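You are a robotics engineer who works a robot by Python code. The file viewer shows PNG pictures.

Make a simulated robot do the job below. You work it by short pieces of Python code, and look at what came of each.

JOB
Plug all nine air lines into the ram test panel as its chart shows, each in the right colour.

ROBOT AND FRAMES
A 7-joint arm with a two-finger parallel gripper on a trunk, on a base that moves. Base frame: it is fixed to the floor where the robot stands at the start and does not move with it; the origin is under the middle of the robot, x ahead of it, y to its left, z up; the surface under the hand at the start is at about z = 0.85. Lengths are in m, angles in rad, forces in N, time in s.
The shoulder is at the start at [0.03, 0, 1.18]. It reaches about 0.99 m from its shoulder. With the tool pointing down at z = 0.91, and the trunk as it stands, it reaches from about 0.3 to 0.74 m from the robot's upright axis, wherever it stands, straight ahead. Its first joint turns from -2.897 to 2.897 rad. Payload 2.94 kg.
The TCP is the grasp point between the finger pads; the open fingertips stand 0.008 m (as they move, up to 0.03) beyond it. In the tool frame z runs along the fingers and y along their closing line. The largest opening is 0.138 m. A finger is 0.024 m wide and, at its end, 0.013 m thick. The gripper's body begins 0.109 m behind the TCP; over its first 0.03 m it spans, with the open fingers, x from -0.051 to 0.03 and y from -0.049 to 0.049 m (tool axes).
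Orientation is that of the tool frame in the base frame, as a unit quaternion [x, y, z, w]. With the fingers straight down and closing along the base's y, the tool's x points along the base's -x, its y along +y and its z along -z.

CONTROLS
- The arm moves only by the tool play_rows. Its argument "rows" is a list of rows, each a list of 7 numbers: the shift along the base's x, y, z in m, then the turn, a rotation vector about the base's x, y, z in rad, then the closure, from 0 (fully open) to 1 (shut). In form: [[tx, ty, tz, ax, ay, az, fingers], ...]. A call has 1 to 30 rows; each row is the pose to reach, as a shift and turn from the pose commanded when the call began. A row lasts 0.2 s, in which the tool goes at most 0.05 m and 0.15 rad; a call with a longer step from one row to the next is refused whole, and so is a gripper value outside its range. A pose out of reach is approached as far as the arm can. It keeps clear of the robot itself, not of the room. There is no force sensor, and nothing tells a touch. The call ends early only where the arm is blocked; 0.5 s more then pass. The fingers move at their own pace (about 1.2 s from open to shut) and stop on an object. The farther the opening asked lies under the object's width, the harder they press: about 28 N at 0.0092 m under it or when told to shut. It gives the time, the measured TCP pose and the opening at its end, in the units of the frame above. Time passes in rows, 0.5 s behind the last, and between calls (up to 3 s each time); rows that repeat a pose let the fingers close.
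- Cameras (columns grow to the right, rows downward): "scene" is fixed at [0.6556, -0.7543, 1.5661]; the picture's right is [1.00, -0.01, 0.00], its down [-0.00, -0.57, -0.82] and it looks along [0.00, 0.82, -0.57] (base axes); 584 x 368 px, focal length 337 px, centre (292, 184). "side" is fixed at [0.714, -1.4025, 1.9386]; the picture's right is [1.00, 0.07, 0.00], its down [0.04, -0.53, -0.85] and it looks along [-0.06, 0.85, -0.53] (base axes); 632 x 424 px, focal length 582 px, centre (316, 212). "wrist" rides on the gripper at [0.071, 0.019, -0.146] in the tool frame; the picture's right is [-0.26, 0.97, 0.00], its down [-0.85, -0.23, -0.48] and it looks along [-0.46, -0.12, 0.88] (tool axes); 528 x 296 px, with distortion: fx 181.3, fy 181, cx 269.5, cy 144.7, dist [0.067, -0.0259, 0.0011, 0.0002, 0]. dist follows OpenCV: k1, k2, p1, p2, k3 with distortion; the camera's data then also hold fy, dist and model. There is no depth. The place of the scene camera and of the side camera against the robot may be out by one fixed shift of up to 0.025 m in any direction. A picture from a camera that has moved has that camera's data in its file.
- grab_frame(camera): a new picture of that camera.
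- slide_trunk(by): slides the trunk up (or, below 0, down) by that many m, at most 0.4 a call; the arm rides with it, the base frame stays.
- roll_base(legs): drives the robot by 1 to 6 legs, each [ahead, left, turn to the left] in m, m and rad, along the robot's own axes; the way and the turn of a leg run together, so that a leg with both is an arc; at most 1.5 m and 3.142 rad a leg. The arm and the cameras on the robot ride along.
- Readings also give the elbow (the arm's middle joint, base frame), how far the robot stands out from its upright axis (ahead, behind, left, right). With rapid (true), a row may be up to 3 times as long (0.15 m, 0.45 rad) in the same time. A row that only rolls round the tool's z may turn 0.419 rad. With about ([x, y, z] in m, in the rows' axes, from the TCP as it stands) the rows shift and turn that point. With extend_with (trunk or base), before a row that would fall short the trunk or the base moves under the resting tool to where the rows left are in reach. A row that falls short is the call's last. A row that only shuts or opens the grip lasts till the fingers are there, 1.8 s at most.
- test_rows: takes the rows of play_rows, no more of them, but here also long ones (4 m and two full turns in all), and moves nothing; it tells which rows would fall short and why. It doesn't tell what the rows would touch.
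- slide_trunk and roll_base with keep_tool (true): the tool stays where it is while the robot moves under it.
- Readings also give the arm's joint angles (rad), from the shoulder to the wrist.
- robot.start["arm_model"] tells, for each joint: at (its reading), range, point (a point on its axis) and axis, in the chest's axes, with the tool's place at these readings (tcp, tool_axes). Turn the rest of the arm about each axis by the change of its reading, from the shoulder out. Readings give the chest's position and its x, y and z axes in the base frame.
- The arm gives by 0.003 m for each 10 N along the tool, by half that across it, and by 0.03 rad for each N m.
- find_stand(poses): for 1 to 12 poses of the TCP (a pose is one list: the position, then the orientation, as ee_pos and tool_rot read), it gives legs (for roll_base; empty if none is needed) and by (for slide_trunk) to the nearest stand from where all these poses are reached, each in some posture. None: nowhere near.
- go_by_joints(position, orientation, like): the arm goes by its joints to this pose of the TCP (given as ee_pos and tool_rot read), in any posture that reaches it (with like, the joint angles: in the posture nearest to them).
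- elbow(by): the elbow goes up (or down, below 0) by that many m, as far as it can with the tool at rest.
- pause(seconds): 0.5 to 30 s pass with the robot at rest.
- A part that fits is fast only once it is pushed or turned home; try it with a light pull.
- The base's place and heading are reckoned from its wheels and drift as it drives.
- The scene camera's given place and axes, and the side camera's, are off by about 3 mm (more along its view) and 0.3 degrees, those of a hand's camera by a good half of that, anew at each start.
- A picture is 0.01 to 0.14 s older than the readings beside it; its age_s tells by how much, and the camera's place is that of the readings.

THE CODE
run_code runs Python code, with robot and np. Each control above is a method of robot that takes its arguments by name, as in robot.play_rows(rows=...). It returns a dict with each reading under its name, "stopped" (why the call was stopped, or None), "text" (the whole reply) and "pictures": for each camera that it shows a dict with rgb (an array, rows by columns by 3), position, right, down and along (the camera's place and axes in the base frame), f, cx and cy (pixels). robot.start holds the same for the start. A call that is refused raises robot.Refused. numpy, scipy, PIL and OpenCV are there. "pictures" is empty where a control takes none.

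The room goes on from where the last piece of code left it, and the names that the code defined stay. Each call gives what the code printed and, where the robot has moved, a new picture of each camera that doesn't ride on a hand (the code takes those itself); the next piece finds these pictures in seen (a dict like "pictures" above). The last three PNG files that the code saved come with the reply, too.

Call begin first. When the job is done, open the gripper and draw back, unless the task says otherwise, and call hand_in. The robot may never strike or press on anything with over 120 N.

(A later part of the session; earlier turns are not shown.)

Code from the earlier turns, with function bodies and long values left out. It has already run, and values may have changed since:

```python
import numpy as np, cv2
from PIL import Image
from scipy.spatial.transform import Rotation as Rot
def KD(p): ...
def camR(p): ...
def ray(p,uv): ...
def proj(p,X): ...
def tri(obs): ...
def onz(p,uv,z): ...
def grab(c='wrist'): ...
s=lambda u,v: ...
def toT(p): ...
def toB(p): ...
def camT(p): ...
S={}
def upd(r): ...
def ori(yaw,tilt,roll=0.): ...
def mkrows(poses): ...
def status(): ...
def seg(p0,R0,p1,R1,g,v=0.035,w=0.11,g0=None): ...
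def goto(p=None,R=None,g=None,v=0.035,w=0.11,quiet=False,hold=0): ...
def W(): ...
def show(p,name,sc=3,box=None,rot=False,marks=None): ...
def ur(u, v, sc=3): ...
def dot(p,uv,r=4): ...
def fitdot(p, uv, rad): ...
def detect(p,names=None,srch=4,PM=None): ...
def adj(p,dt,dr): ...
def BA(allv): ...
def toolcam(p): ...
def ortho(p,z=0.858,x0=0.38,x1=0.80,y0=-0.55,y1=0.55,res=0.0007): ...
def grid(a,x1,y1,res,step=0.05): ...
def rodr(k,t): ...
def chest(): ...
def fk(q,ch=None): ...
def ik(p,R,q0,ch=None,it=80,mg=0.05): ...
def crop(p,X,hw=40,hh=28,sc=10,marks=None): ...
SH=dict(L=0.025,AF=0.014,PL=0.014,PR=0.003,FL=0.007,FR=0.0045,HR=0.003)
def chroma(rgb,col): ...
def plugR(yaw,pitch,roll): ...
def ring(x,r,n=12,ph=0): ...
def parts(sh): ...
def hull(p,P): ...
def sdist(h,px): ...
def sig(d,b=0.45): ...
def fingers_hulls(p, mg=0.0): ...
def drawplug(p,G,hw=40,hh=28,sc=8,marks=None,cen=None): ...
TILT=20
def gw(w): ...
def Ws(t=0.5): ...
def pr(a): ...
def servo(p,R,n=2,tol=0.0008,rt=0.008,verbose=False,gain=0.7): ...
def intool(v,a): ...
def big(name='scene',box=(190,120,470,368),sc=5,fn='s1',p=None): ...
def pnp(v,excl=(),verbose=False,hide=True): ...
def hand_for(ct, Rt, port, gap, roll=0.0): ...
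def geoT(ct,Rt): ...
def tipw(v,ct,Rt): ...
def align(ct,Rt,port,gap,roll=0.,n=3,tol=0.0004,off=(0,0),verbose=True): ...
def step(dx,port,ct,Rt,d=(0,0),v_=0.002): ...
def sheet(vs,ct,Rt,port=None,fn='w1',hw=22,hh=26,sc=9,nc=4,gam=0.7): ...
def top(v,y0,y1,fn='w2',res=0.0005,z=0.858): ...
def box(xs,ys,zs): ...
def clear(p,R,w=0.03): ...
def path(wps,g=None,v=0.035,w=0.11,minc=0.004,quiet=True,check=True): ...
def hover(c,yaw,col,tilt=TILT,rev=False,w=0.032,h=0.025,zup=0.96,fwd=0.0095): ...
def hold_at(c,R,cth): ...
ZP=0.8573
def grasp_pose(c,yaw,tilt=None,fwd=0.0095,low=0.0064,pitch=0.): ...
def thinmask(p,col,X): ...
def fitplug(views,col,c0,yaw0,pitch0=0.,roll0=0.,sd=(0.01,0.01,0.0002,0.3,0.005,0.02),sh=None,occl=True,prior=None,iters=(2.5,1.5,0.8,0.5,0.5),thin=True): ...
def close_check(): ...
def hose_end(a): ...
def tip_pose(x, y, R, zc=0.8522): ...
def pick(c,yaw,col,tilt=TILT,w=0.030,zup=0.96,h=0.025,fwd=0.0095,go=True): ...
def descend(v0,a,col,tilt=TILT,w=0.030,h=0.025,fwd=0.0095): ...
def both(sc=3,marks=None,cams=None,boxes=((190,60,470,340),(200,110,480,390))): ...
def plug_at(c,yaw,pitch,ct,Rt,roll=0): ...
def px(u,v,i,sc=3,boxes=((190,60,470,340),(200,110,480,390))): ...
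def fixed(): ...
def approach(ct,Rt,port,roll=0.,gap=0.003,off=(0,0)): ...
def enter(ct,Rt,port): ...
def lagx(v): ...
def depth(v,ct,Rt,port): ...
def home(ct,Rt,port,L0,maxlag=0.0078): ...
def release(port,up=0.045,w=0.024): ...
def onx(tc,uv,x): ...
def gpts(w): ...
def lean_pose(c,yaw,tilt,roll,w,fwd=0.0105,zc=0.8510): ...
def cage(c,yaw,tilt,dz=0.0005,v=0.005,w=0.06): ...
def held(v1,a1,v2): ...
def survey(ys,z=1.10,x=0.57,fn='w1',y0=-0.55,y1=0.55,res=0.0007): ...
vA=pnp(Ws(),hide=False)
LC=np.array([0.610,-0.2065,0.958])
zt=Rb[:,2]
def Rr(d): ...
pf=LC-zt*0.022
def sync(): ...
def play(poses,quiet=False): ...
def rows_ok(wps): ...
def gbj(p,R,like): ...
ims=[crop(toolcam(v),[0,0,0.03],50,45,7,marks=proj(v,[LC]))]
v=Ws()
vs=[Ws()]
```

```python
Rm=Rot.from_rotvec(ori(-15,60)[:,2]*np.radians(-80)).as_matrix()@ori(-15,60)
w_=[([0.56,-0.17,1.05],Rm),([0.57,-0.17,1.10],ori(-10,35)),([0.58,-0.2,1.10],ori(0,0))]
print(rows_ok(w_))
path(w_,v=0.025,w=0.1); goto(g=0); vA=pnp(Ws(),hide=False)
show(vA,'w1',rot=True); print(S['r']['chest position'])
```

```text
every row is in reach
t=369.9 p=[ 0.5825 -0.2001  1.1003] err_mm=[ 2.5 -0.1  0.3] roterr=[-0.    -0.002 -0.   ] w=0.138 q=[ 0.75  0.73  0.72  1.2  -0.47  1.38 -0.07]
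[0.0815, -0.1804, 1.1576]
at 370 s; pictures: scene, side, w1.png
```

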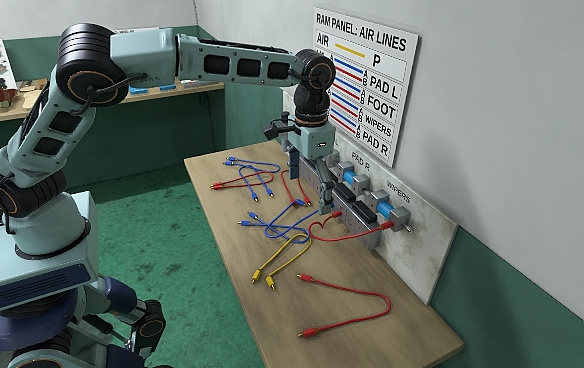

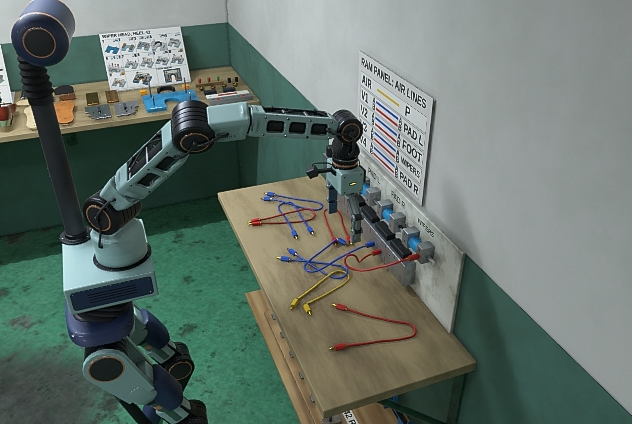

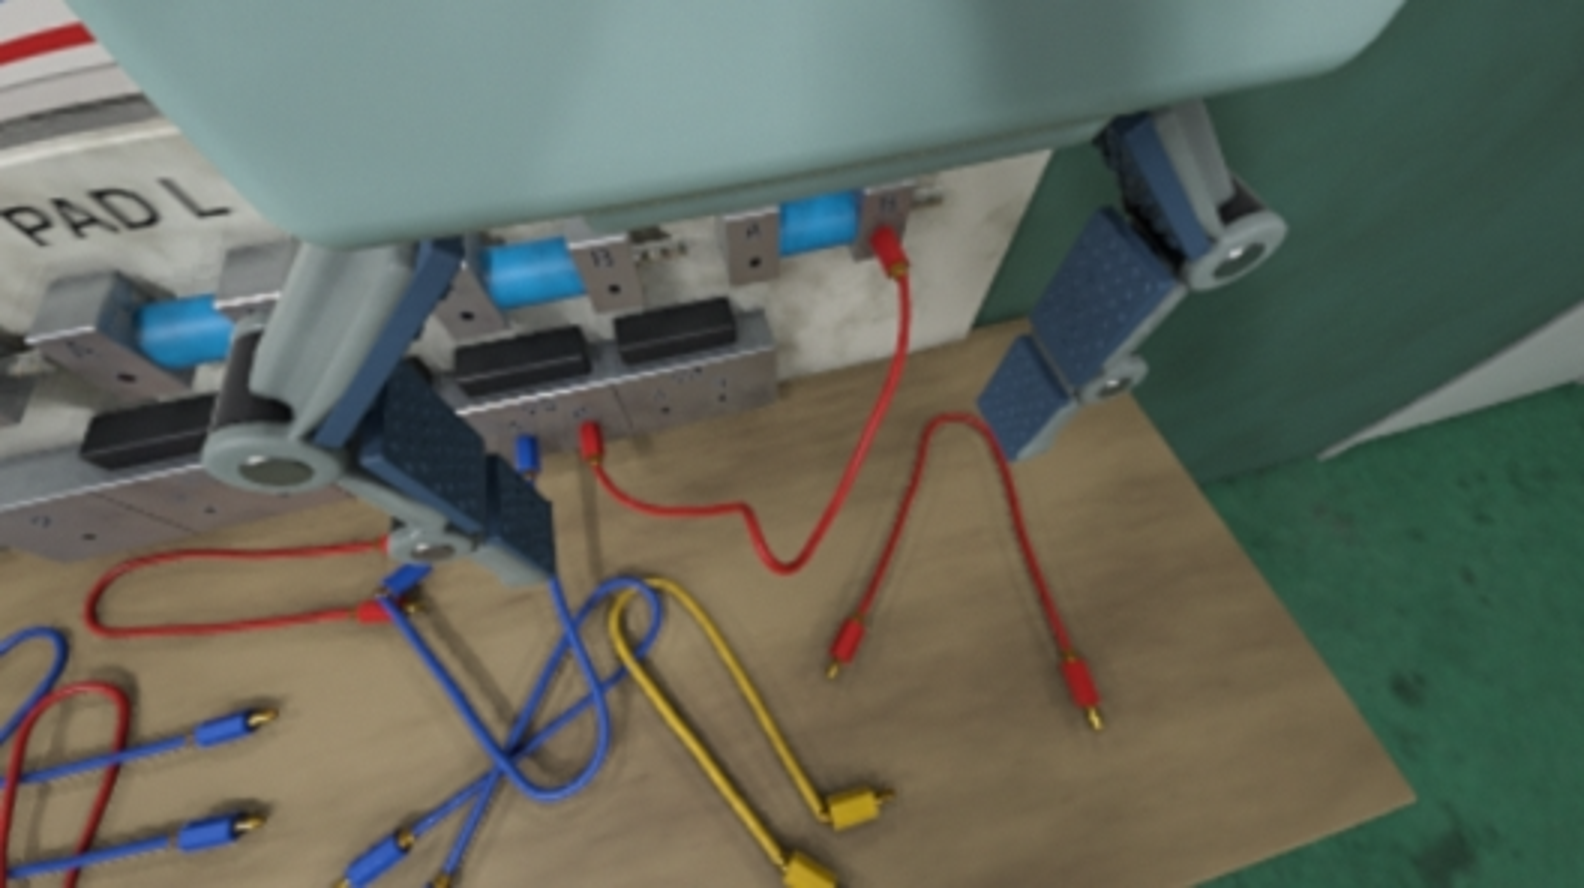

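```python
def descend(v0,a,col,tilt=TILT,w=0.030,h=0.025,fwd=0.0100):
    p,R=grasp_pose(a[:3],np.degrees(a[3]),tilt,fwd=fwd); err=v0['tp']-S['cp']
    path([(p-err+[0,0,0.012],R),(p-err+[0,0,0.0006],R)],v=0.012,minc=0.001)
    v1=servo(p,R,n=2)
    a1,e,G1=fitplug([v1],col,a[:3],np.degrees(a[3]),iters=(1.5,.8,.5)); cz=(v1['tp']+v1['tR']@[.012,0,.03])[2]
    print('low',pr(a1),round(e,3),'corner z',round(cz,4),intool(v1,a1)[0])
    c_=intool(v1,a1)[0]
    if cz>0.8528 or abs(c_[0])>0.004 or abs(c_[1])>0.004 or abs(a1[3]-a[3])>0.2:
        Image.fromarray(drawplug(v1,G1,45,40,9)).save('w1.png'); raise RuntimeError('not well placed for closing')
    v2=close_check(); ct,Rt=held(v1,a1,v2)
    return ct,Rt,[v0,v1,v2]
def pick(c,yaw,col,tilt=TILT,w=0.030,zup=0.96,h=0.025,fwd=0.0100):
    v0,a,G=hover(c,yaw,col,tilt,False,w,h,zup,fwd)
    if np.linalg.norm(a[:2]-np.array(c)[:2])>0.012 or abs(np.degrees(a[3])-yaw)>20:
        Image.fromarray(drawplug(v0,G,60,45,8)).save('w1.png'); raise RuntimeError('fit is far from the guess')
    return descend(v0,a,col,tilt,w,h,fwd)
path([([0.50,-0.18,1.04],ori(-60,10))],w=0.13)
v0,a,G=hover([0.449,-0.178,ZP],-132,'y',zup=1.0)
Image.fromarray(drawplug(v0,G,60,45,8)).save('w1.png')
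```

```text
clear at grasp (0.0334, 'kn')
c=[ 0.4742 -0.1938  0.8573] ypr=[-207.    -0.    -0.3] 0.464 t=378.4 p=[ 0.4586 -0.171   0.9075] err_mm=[ 1.6 -1.9 -0.7] roterr=[ 0.004  0.001 -0.   ] w=0.0316 q=[ 0.33  0.7   0.16  1.78 -0.5   0.93  2.47]
at 378 s; pictures: scene, side, w1.png
```

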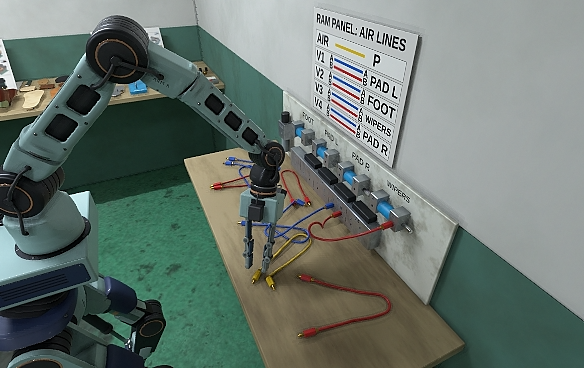

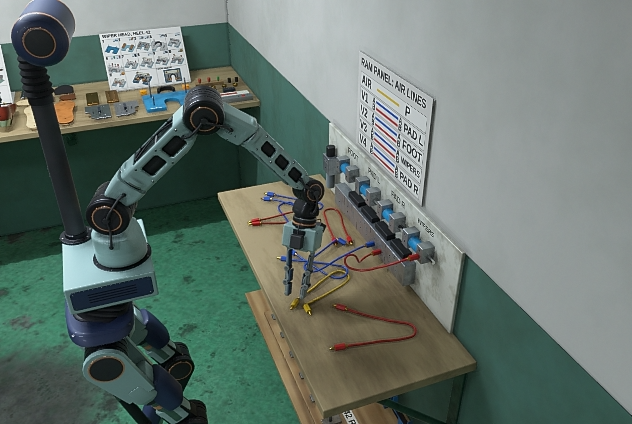

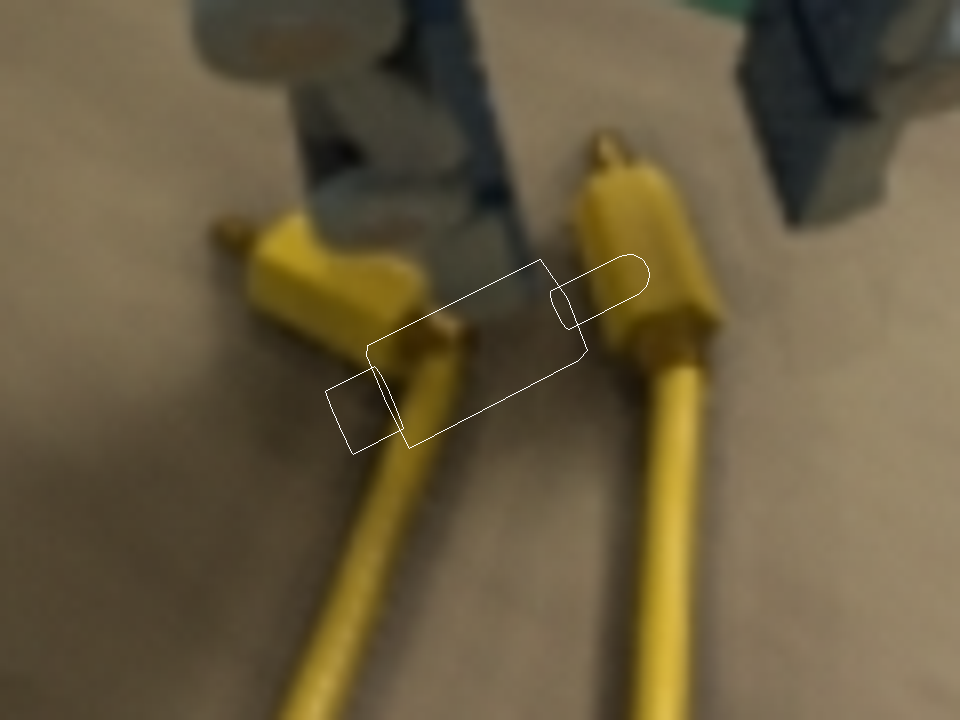

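```python
ch_=chroma(v0['rgb'],'y'); u_,w_=np.round(proj(v0,[0.449,-0.178,ZP])[0]).astype(int); print(np.round(ch_[w_,u_-16:u_+16],2))
outs=[]
for L,AF in ((0.0257,0.0138),(0.028,0.0155)):
    sh=dict(SH,L=L,AF=AF,HR=0.004,FR=0.0053)
    a,e,G=fitplug([v0],'y',[0.449,-0.178,ZP+(AF-0.0138)/2],-132,sh=sh,thin=False,iters=(0.9,0.8,0.5,0.5)); print(pr(a),e); outs.append(drawplug(v0,G,30,30,12))
Image.fromarray(np.hstack(outs)).save('w1.png')
```

```text
[0.1  0.1  0.1  0.1  0.1  0.1  0.09 0.09 0.1  0.1  0.1  0.13 0.18 0.24 0.28 0.31 0.32 0.31 0.29 0.29 0.3  0.31 0.33 0.37 0.39 0.37 0.32 0.27 0.27 0.17 0.13
 0.12]
c=[ 0.4514 -0.182   0.8573] ypr=[-133.8   -0.    -0.1] 0.0923326198647459
c=[ 0.4524 -0.181   0.8581] ypr=[-134.5   -0.     0.1] 0.1511700834112993
at 378 s; pictures: w1.png
```

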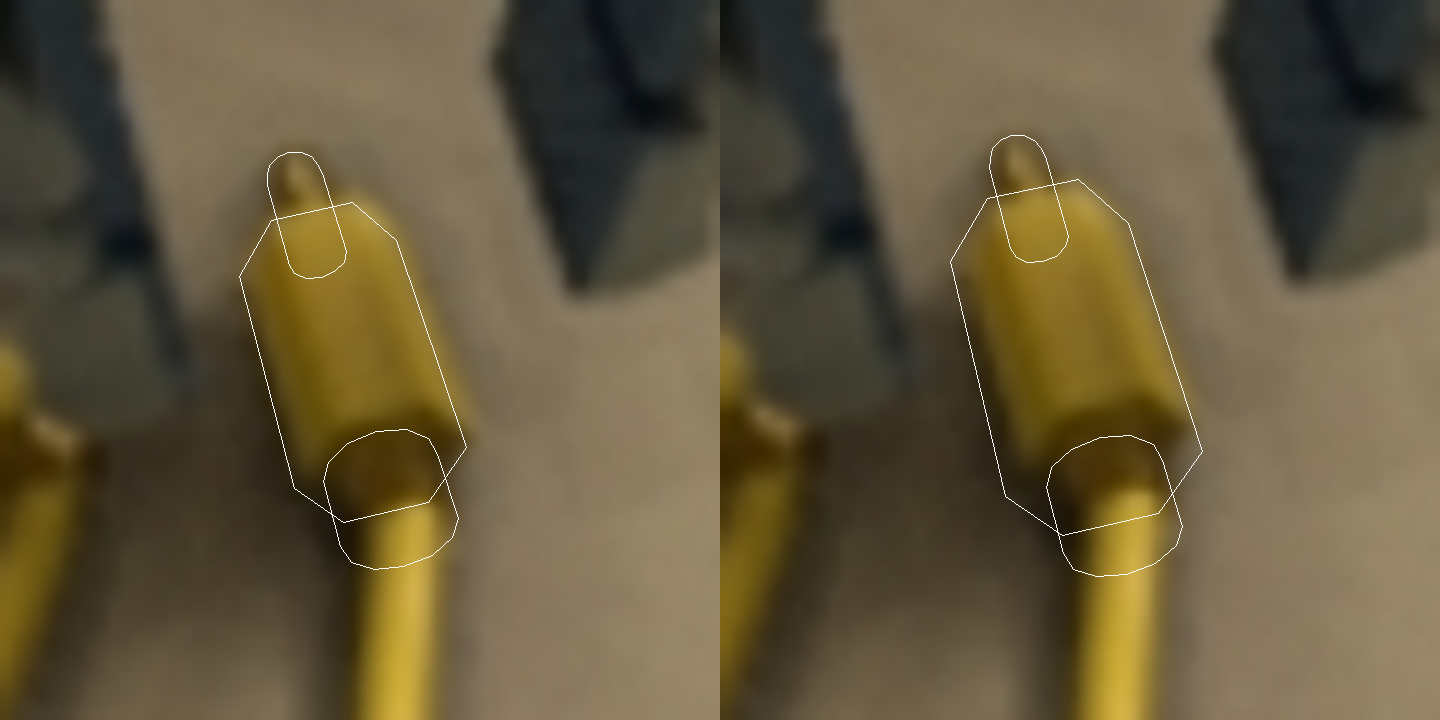

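```python
_fit=fitplug
def fitplug(views,col,c0,yaw0,**kw):
    if col=='y':
        kw.update(thin=False,iters=(0.9,0.8,0.5,0.5),sh=dict(SH,FR=0.0075,FL=0.016)); a,e,G=_fit(views,col,c0,yaw0,**kw)
        return a,e,{k_:v@plugR(*a[3:6]).T+a[:3] for k_,v in parts(SH).items()}
    return _fit(views,col,c0,yaw0,**kw)
a,e,G=fitplug([v0],'y',[0.451,-0.182,ZP],-133); print(pr(a),e)
goto(g=gw(0.024),quiet=True)
ct,Rt,vs=descend(v0,a,'y',w=0.024)
path([(S['cp']+[0,0,0.03],None)],v=0.01); vs.append(Ws()); sheet(vs,ct,Rt)
ims=[]
path([plug_at([0.50,-0.16,1.05],-110,10,ct,Rt)],v=0.015,w=0.08); Ws(); ims.append(both(3))
path([plug_at([0.53,-0.15,1.20],-70,20,ct,Rt)],v=0.015,w=0.08); Ws(); ims.append(both(3))
Image.fromarray(np.vstack(ims)).save('s1.png'); print(status())
```

```text
c=[ 0.4518 -0.1817  0.8573] ypr=[-134.3   -0.    -0.1] 0.08063664900600691
low c=[ 0.4513 -0.1835  0.8573] ypr=[-127.    -0.     0.1] 0.289 corner z 0.851 [-0.0041  0.0004  0.0291]
Traceback (most recent call last):
  File "code66", line 10, in <module>
    ct,Rt,vs=descend(v0,a,'y',w=0.024)
             ~~~~~~~^^^^^^^^^^^^^^^^^^
  File "code64", line 10, in descend
    Image.fromarray(drawplug(v1,G1,45,40,9)).save('w1.png'); raise RuntimeError('not well placed for closing')
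                                                             ^^^^^^^^^^^^^^^^^^^^^^^^^^^^^^^^^^^^^^^^^^^^^^^^^
RuntimeError: not well placed for closing
at 382 s; pictures: scene, side, w1.png
```

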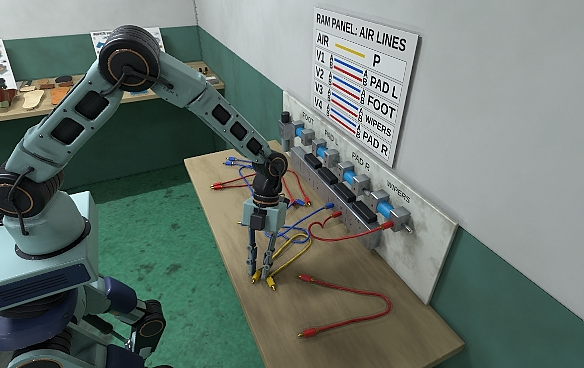

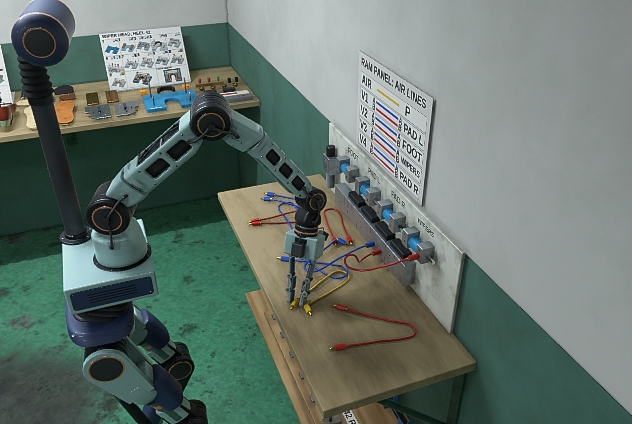

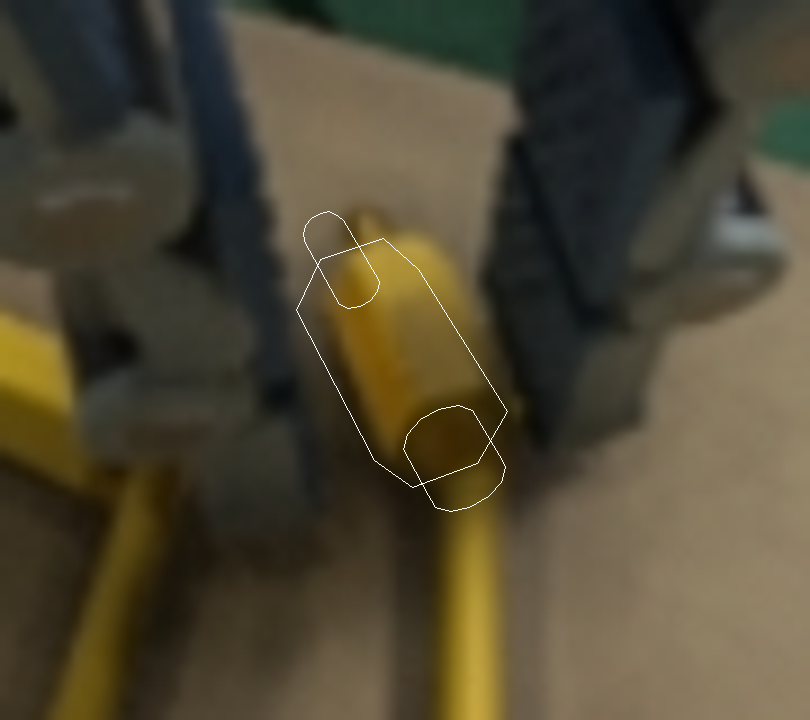

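```python
ax=np.array([np.cos(np.radians(-134)),np.sin(np.radians(-134)),0]); lf=np.cross([0,0,1.],ax)
path([(S['cp']+ax*0.003-lf*0.0015,None)],v=0.004,minc=0.001); v1=Ws()
v2=close_check(); ct=np.array([-0.001,0.0008,0.029]); Rt=ori(0,20).T
path([(S['cp']+[0,0,0.03],None)],v=0.01); sheet([v1,v2,Ws()],ct,Rt)
ims=[]
path([plug_at([0.50,-0.16,1.05],-110,10,ct,Rt)],v=0.015,w=0.08); Ws(); ims.append(both(3))
path([plug_at([0.53,-0.15,1.20],-70,20,ct,Rt)],v=0.015,w=0.08); Ws(); ims.append(both(3))
Image.fromarray(np.vstack(ims)).save('s1.png'); print(status())
```

```text
closed t=385.4 p=[ 0.4581 -0.1743  0.882 ] err_mm=[ 2.8  0.6 -0.2] roterr=[-0.001  0.003 -0.004] w=0.0161 q=[ 0.31  0.75  0.13  1.76 -0.5   0.9   2.51]
t=393.5 p=[ 0.5228 -0.1322  1.2222] err_mm=[ 0.2 -0.1  0.6] roterr=[ 0.001  0.002 -0.008] w=0.0161 q=[ 0.18  0.17  0.3   1.73 -0.79  1.19  1.62]
at 394 s; pictures: scene, side, w1.png, s1.png
```

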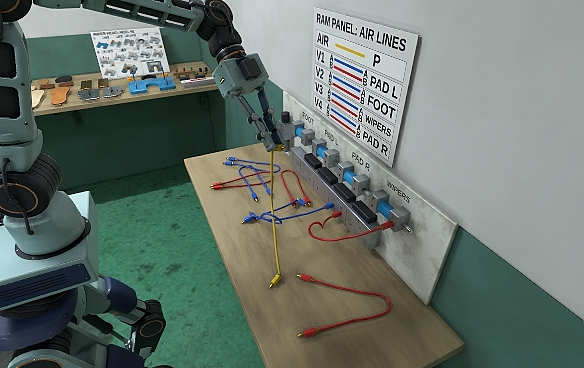

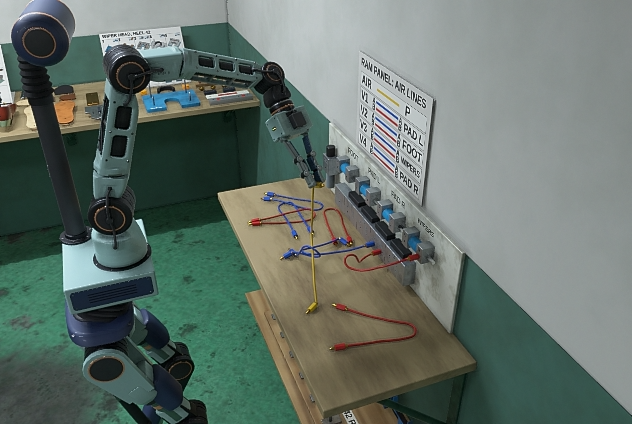

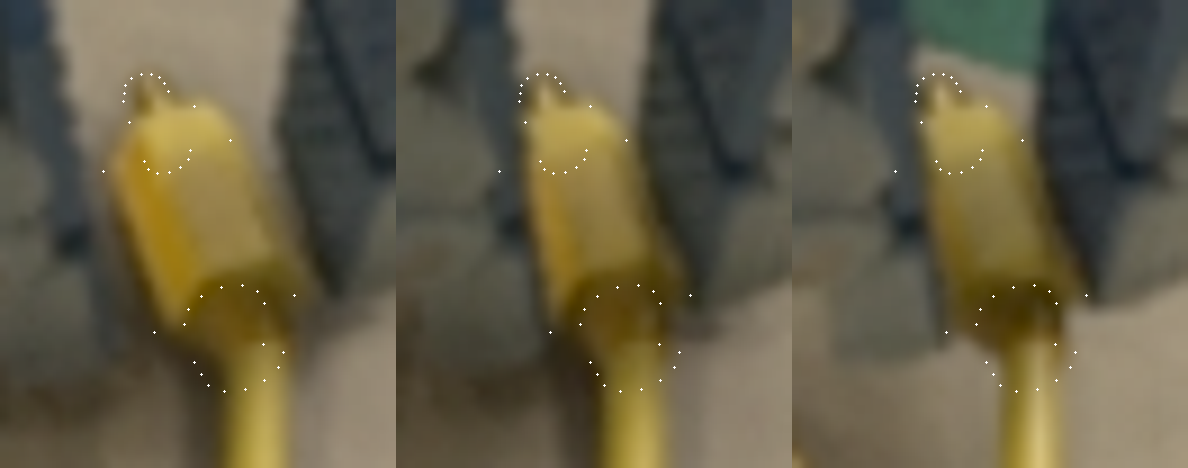

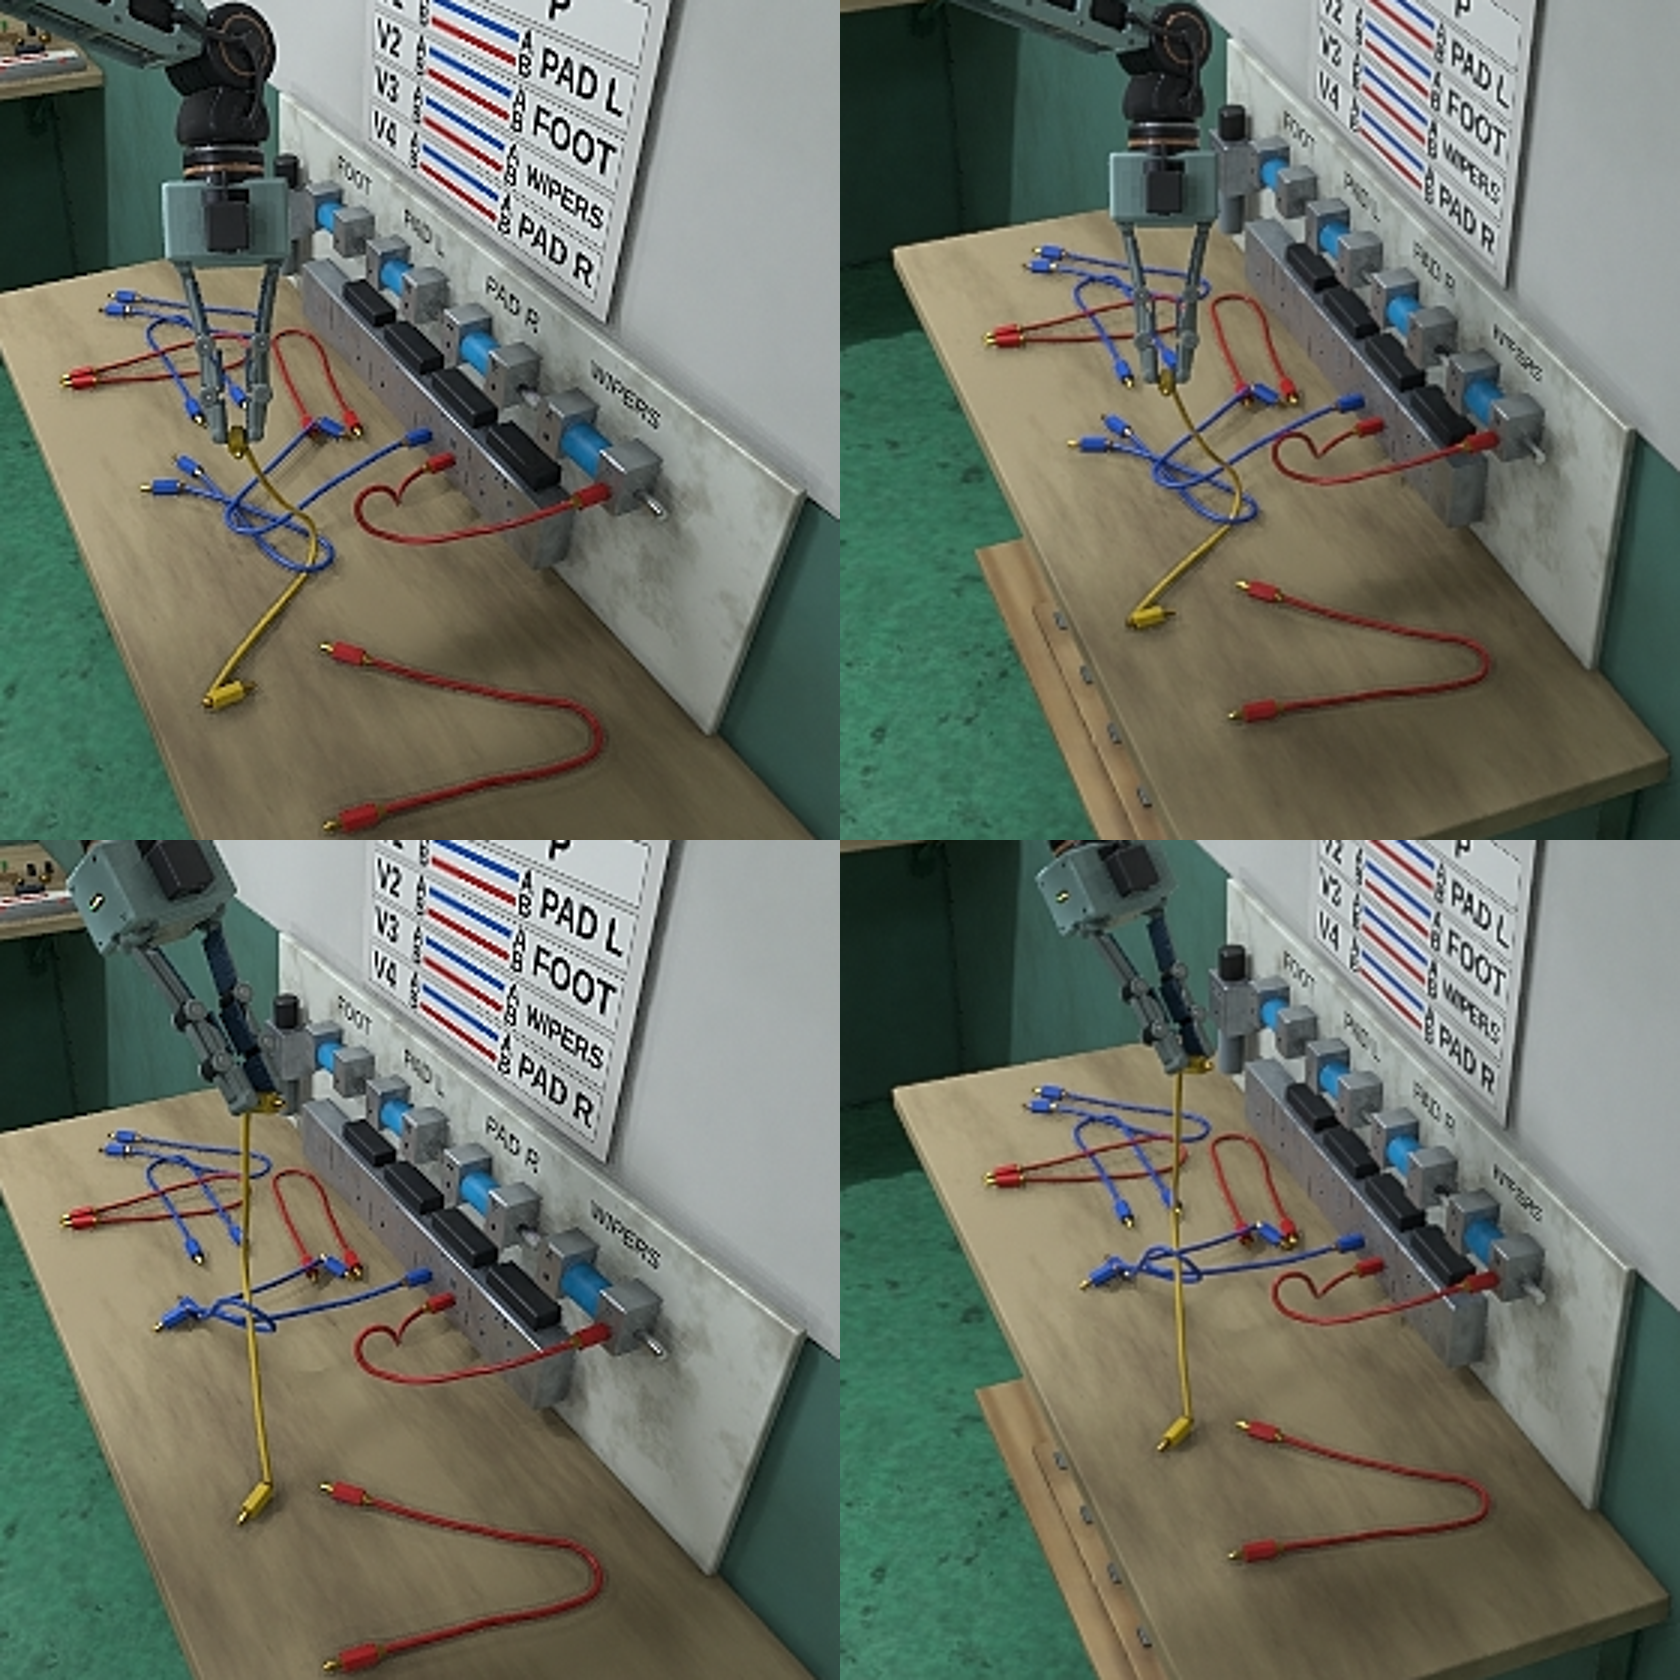

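```python
ims=[]
path([plug_at([0.54,-0.09,1.24],-70,35,ct,Rt)],v=0.012,w=0.06); Ws(1.0); ims.append(both(3))
path([plug_at([0.55,-0.10,1.32],-70,45,ct,Rt)],v=0.012,w=0.06); Ws(1.0); ims.append(both(3))
Image.fromarray(np.vstack(ims)).save('s1.png'); print(status())
```

```text
t=399.6 p=[ 0.5404 -0.0747  1.3319] err_mm=[0.3 0.5 0.6] roterr=[-0.    -0.002 -0.003] w=0.0161 q=[-0.08  0.22  0.33  1.62 -1.21  1.53  1.84]
at 400 s; pictures: scene, side, s1.png
```

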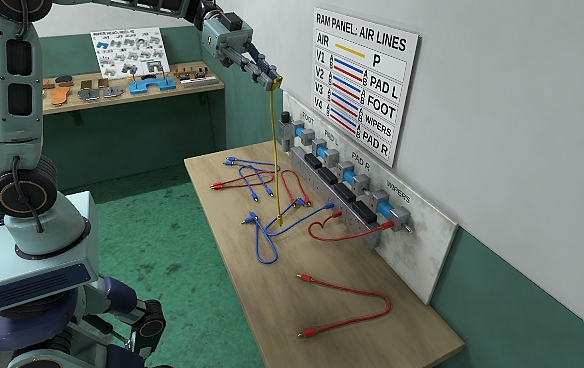

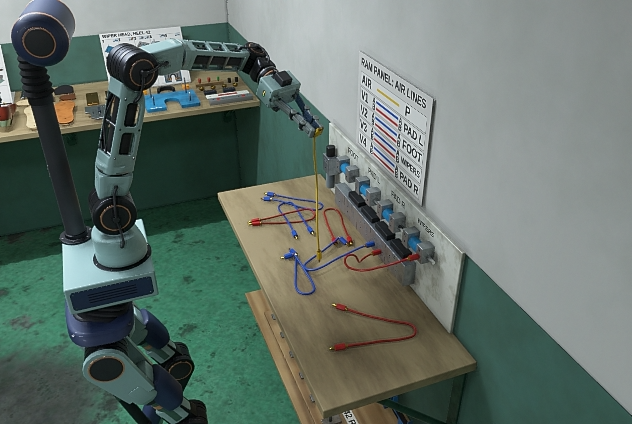

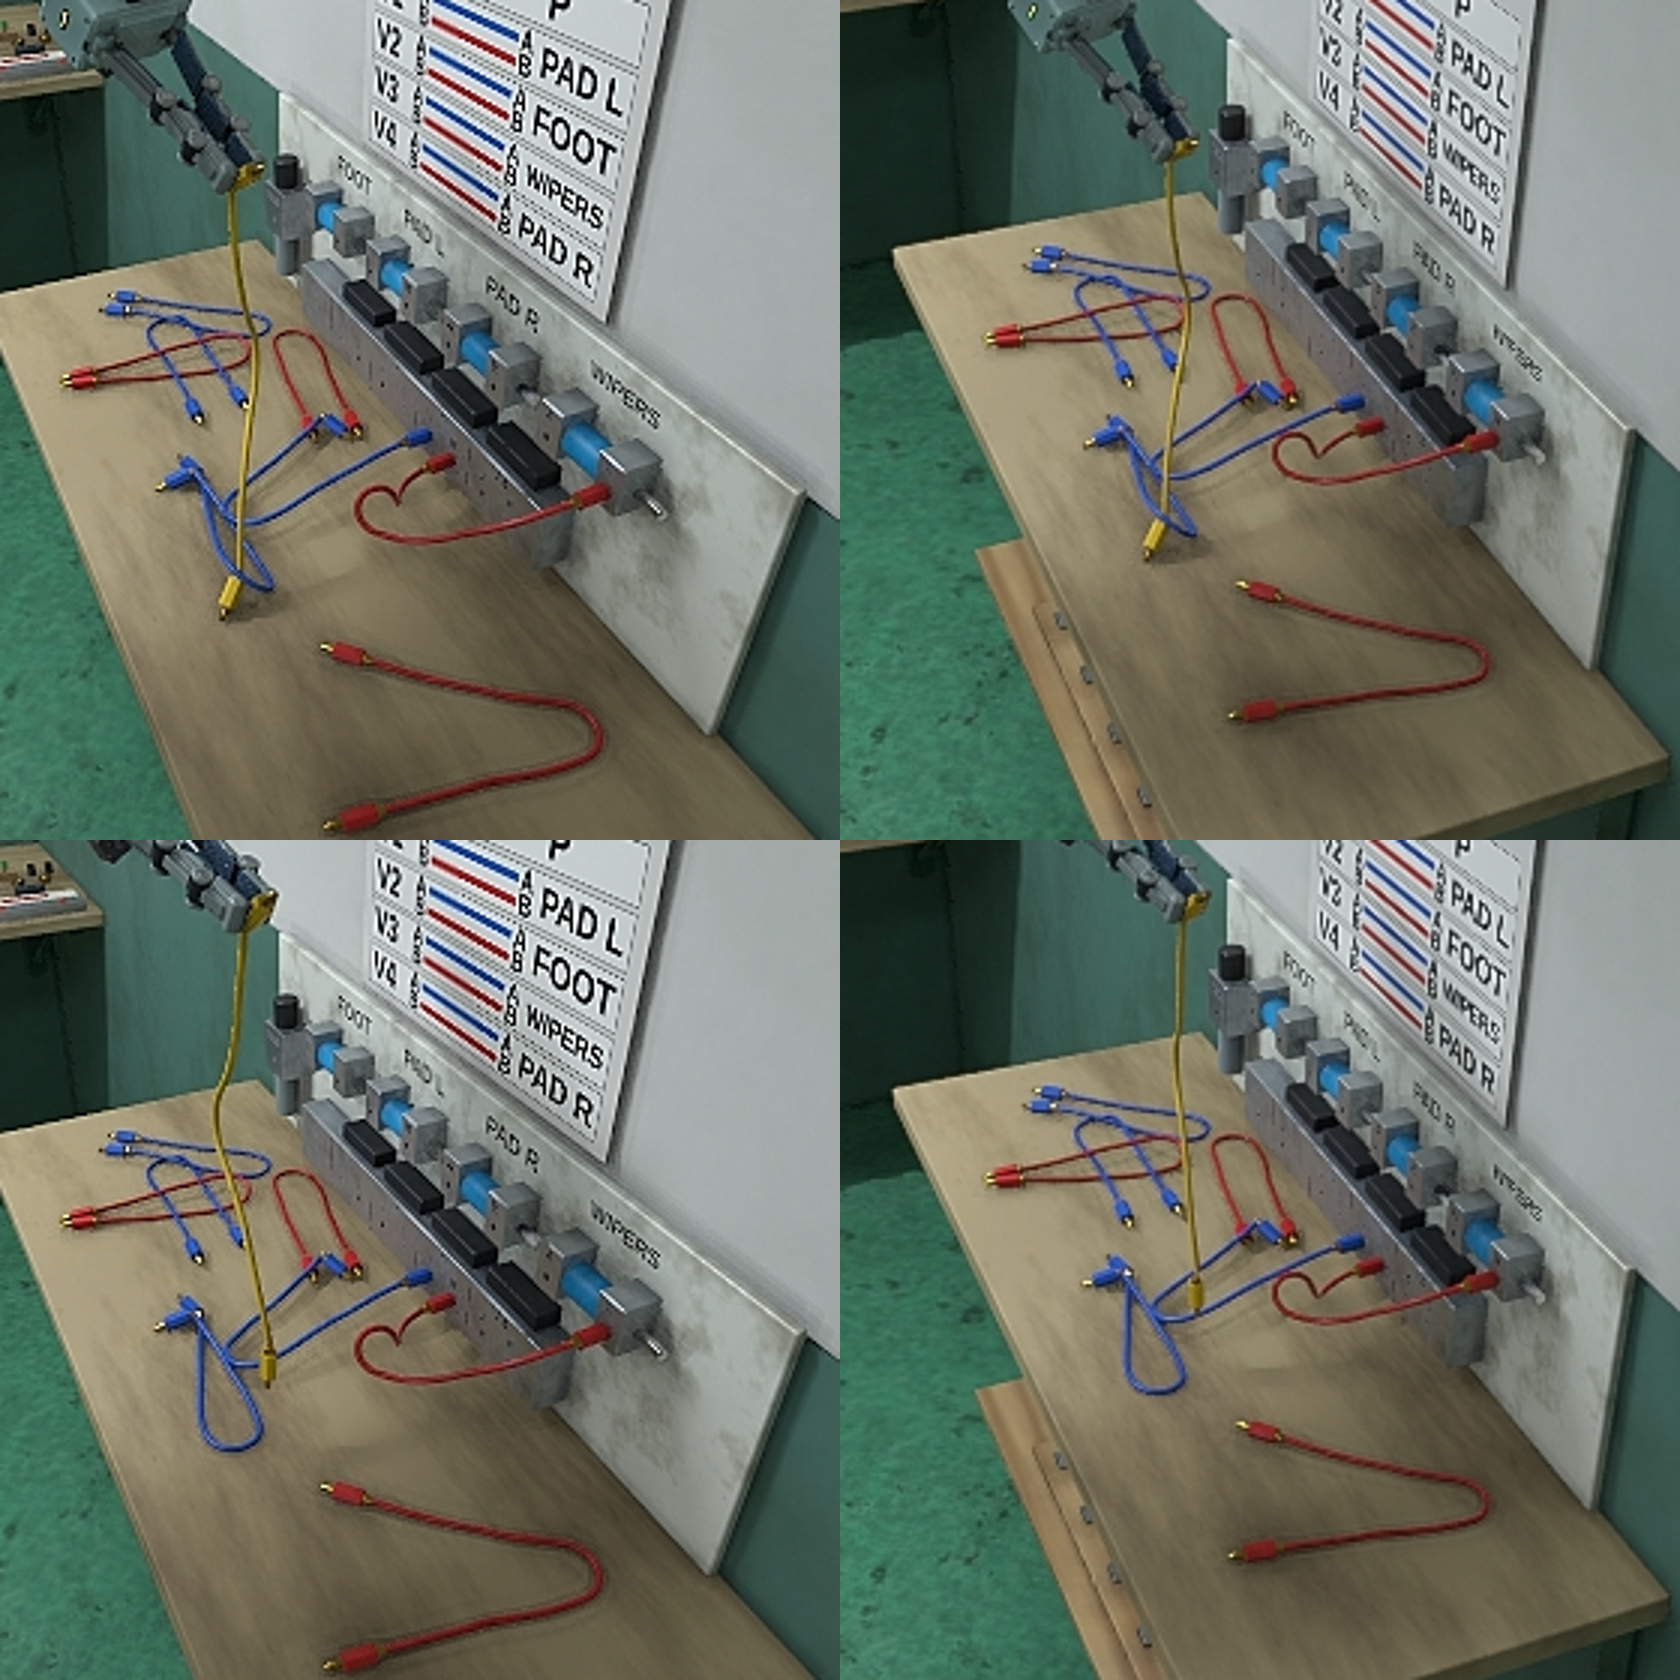

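```python
w_=[plug_at([0.47,-0.30,1.32],-85,45,ct,Rt),plug_at([0.45,-0.48,1.30],-90,45,ct,Rt)]; print(rows_ok(w_))
path(w_,v=0.015,w=0.06); Ws(2.0); cams=fixed(); B2=((190,88,470,368),(200,130,480,410))
Image.fromarray(both(3,None,cams,B2)).save('s1.png'); print(status())
def findcol(cams,col,X0,rad=14):
    obs=[]
    for c in cams:
        u,v=proj(c,X0)[0]; ch=cv2.GaussianBlur(chroma(c['rgb'],col),(0,0),1.6); yy,xx=np.mgrid[:ch.shape[0],:ch.shape[1]]
        ch[np.hypot(xx-u,yy-v)>rad]=-1; j,i=np.unravel_index(ch.argmax(),ch.shape); obs.append((c,(i,j)))
    return tri(obs),[o[1] for o in obs]
print(findcol(cams,'y',[0.48,-0.42,0.91],25))
```

```text
every row is in reach
t=411.6 p=[ 0.4507 -0.454   1.3129] err_mm=[ 1.5 -0.7  1.6] roterr=[ 0.003 -0.004 -0.002] w=0.0161 q=[ 0.47  0.26  0.02  1.61 -1.23  1.04  1.68]
((array([ 0.5383, -0.2971,  0.6948]), [0.012285347979779888, 0.012285347979779721]), [(np.int64(310), np.int64(333)), (np.int64(337), np.int64(366))])
at 412 s; pictures: scene, side, s1.png
```

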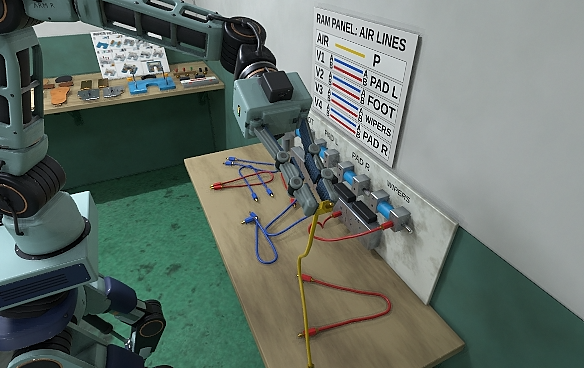

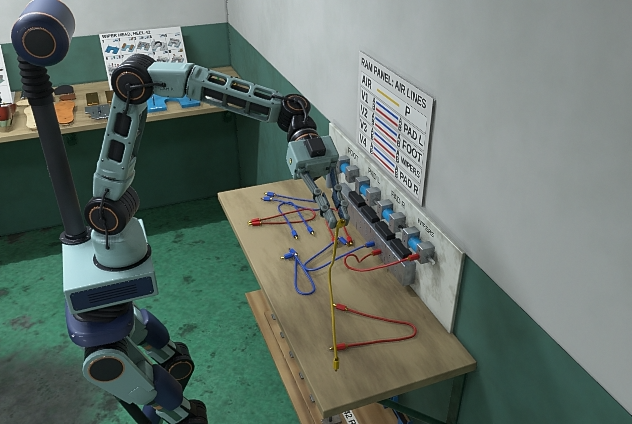

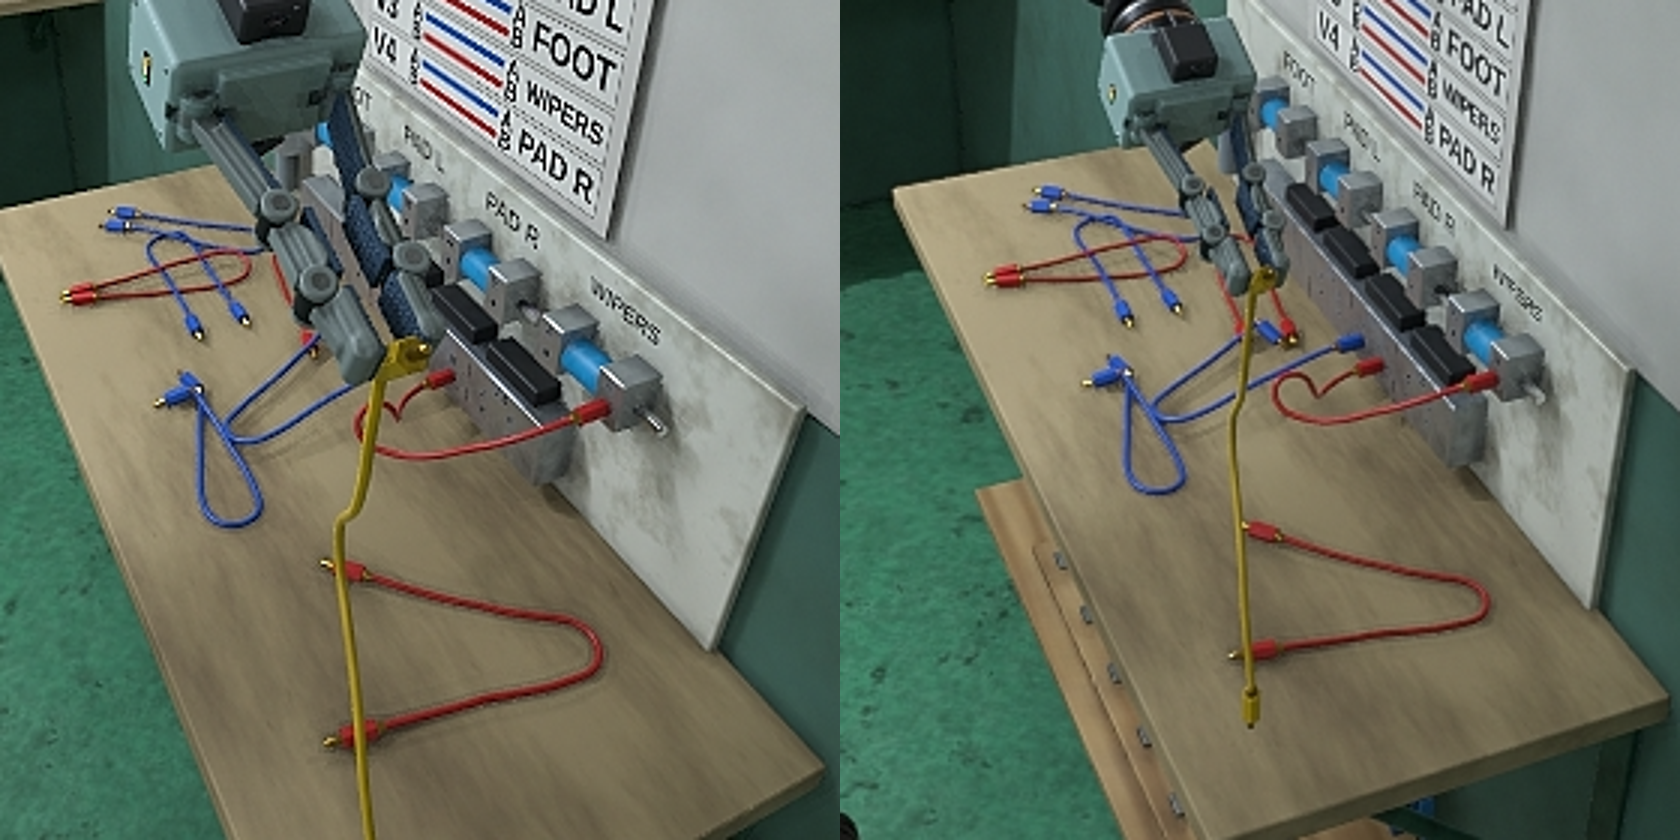

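```python
for z in (0.89,0.90,0.91): print(onz(cams[1],px(1250,708,1,3,B2),z))
X=onz(cams[1],px(1250,708,1,3,B2),0.90); d=np.array([0.46,-0.43,0])-X*[1,1,0]; print(d)
c1=np.array([0.45,-0.48,1.30])+d
ims=[]
path([plug_at(c1,-90,45,ct,Rt)],v=0.01); Ws(1.5)
path([plug_at(c1+[0,0.01,-0.10],-90,35,ct,Rt)],v=0.012,w=0.05); Ws(); ims.append(both(3,None,None,B2))
path([plug_at([0.44,-0.42,1.02],-90,10,ct,Rt)],v=0.015,w=0.06); Ws(); ims.append(both(3,None,None,B2))
Image.fromarray(np.vstack(ims)).save('s1.png'); print(status())
```

```text
[ 0.4493 -0.459   0.89  ]
[ 0.4454 -0.4674  0.9   ]
[ 0.4416 -0.4758  0.91  ]
[0.0146 0.0374 0.    ]
t=424.5 p=[ 0.4393 -0.4042  1.0439] err_mm=[ 0.1  0.4 -0.7] roterr=[-0.001 -0.003 -0.004] w=0.0161 q=[ 0.68  0.46  0.12  1.76 -0.75  0.76  1.52]
at 424 s; pictures: scene, side, s1.png
```

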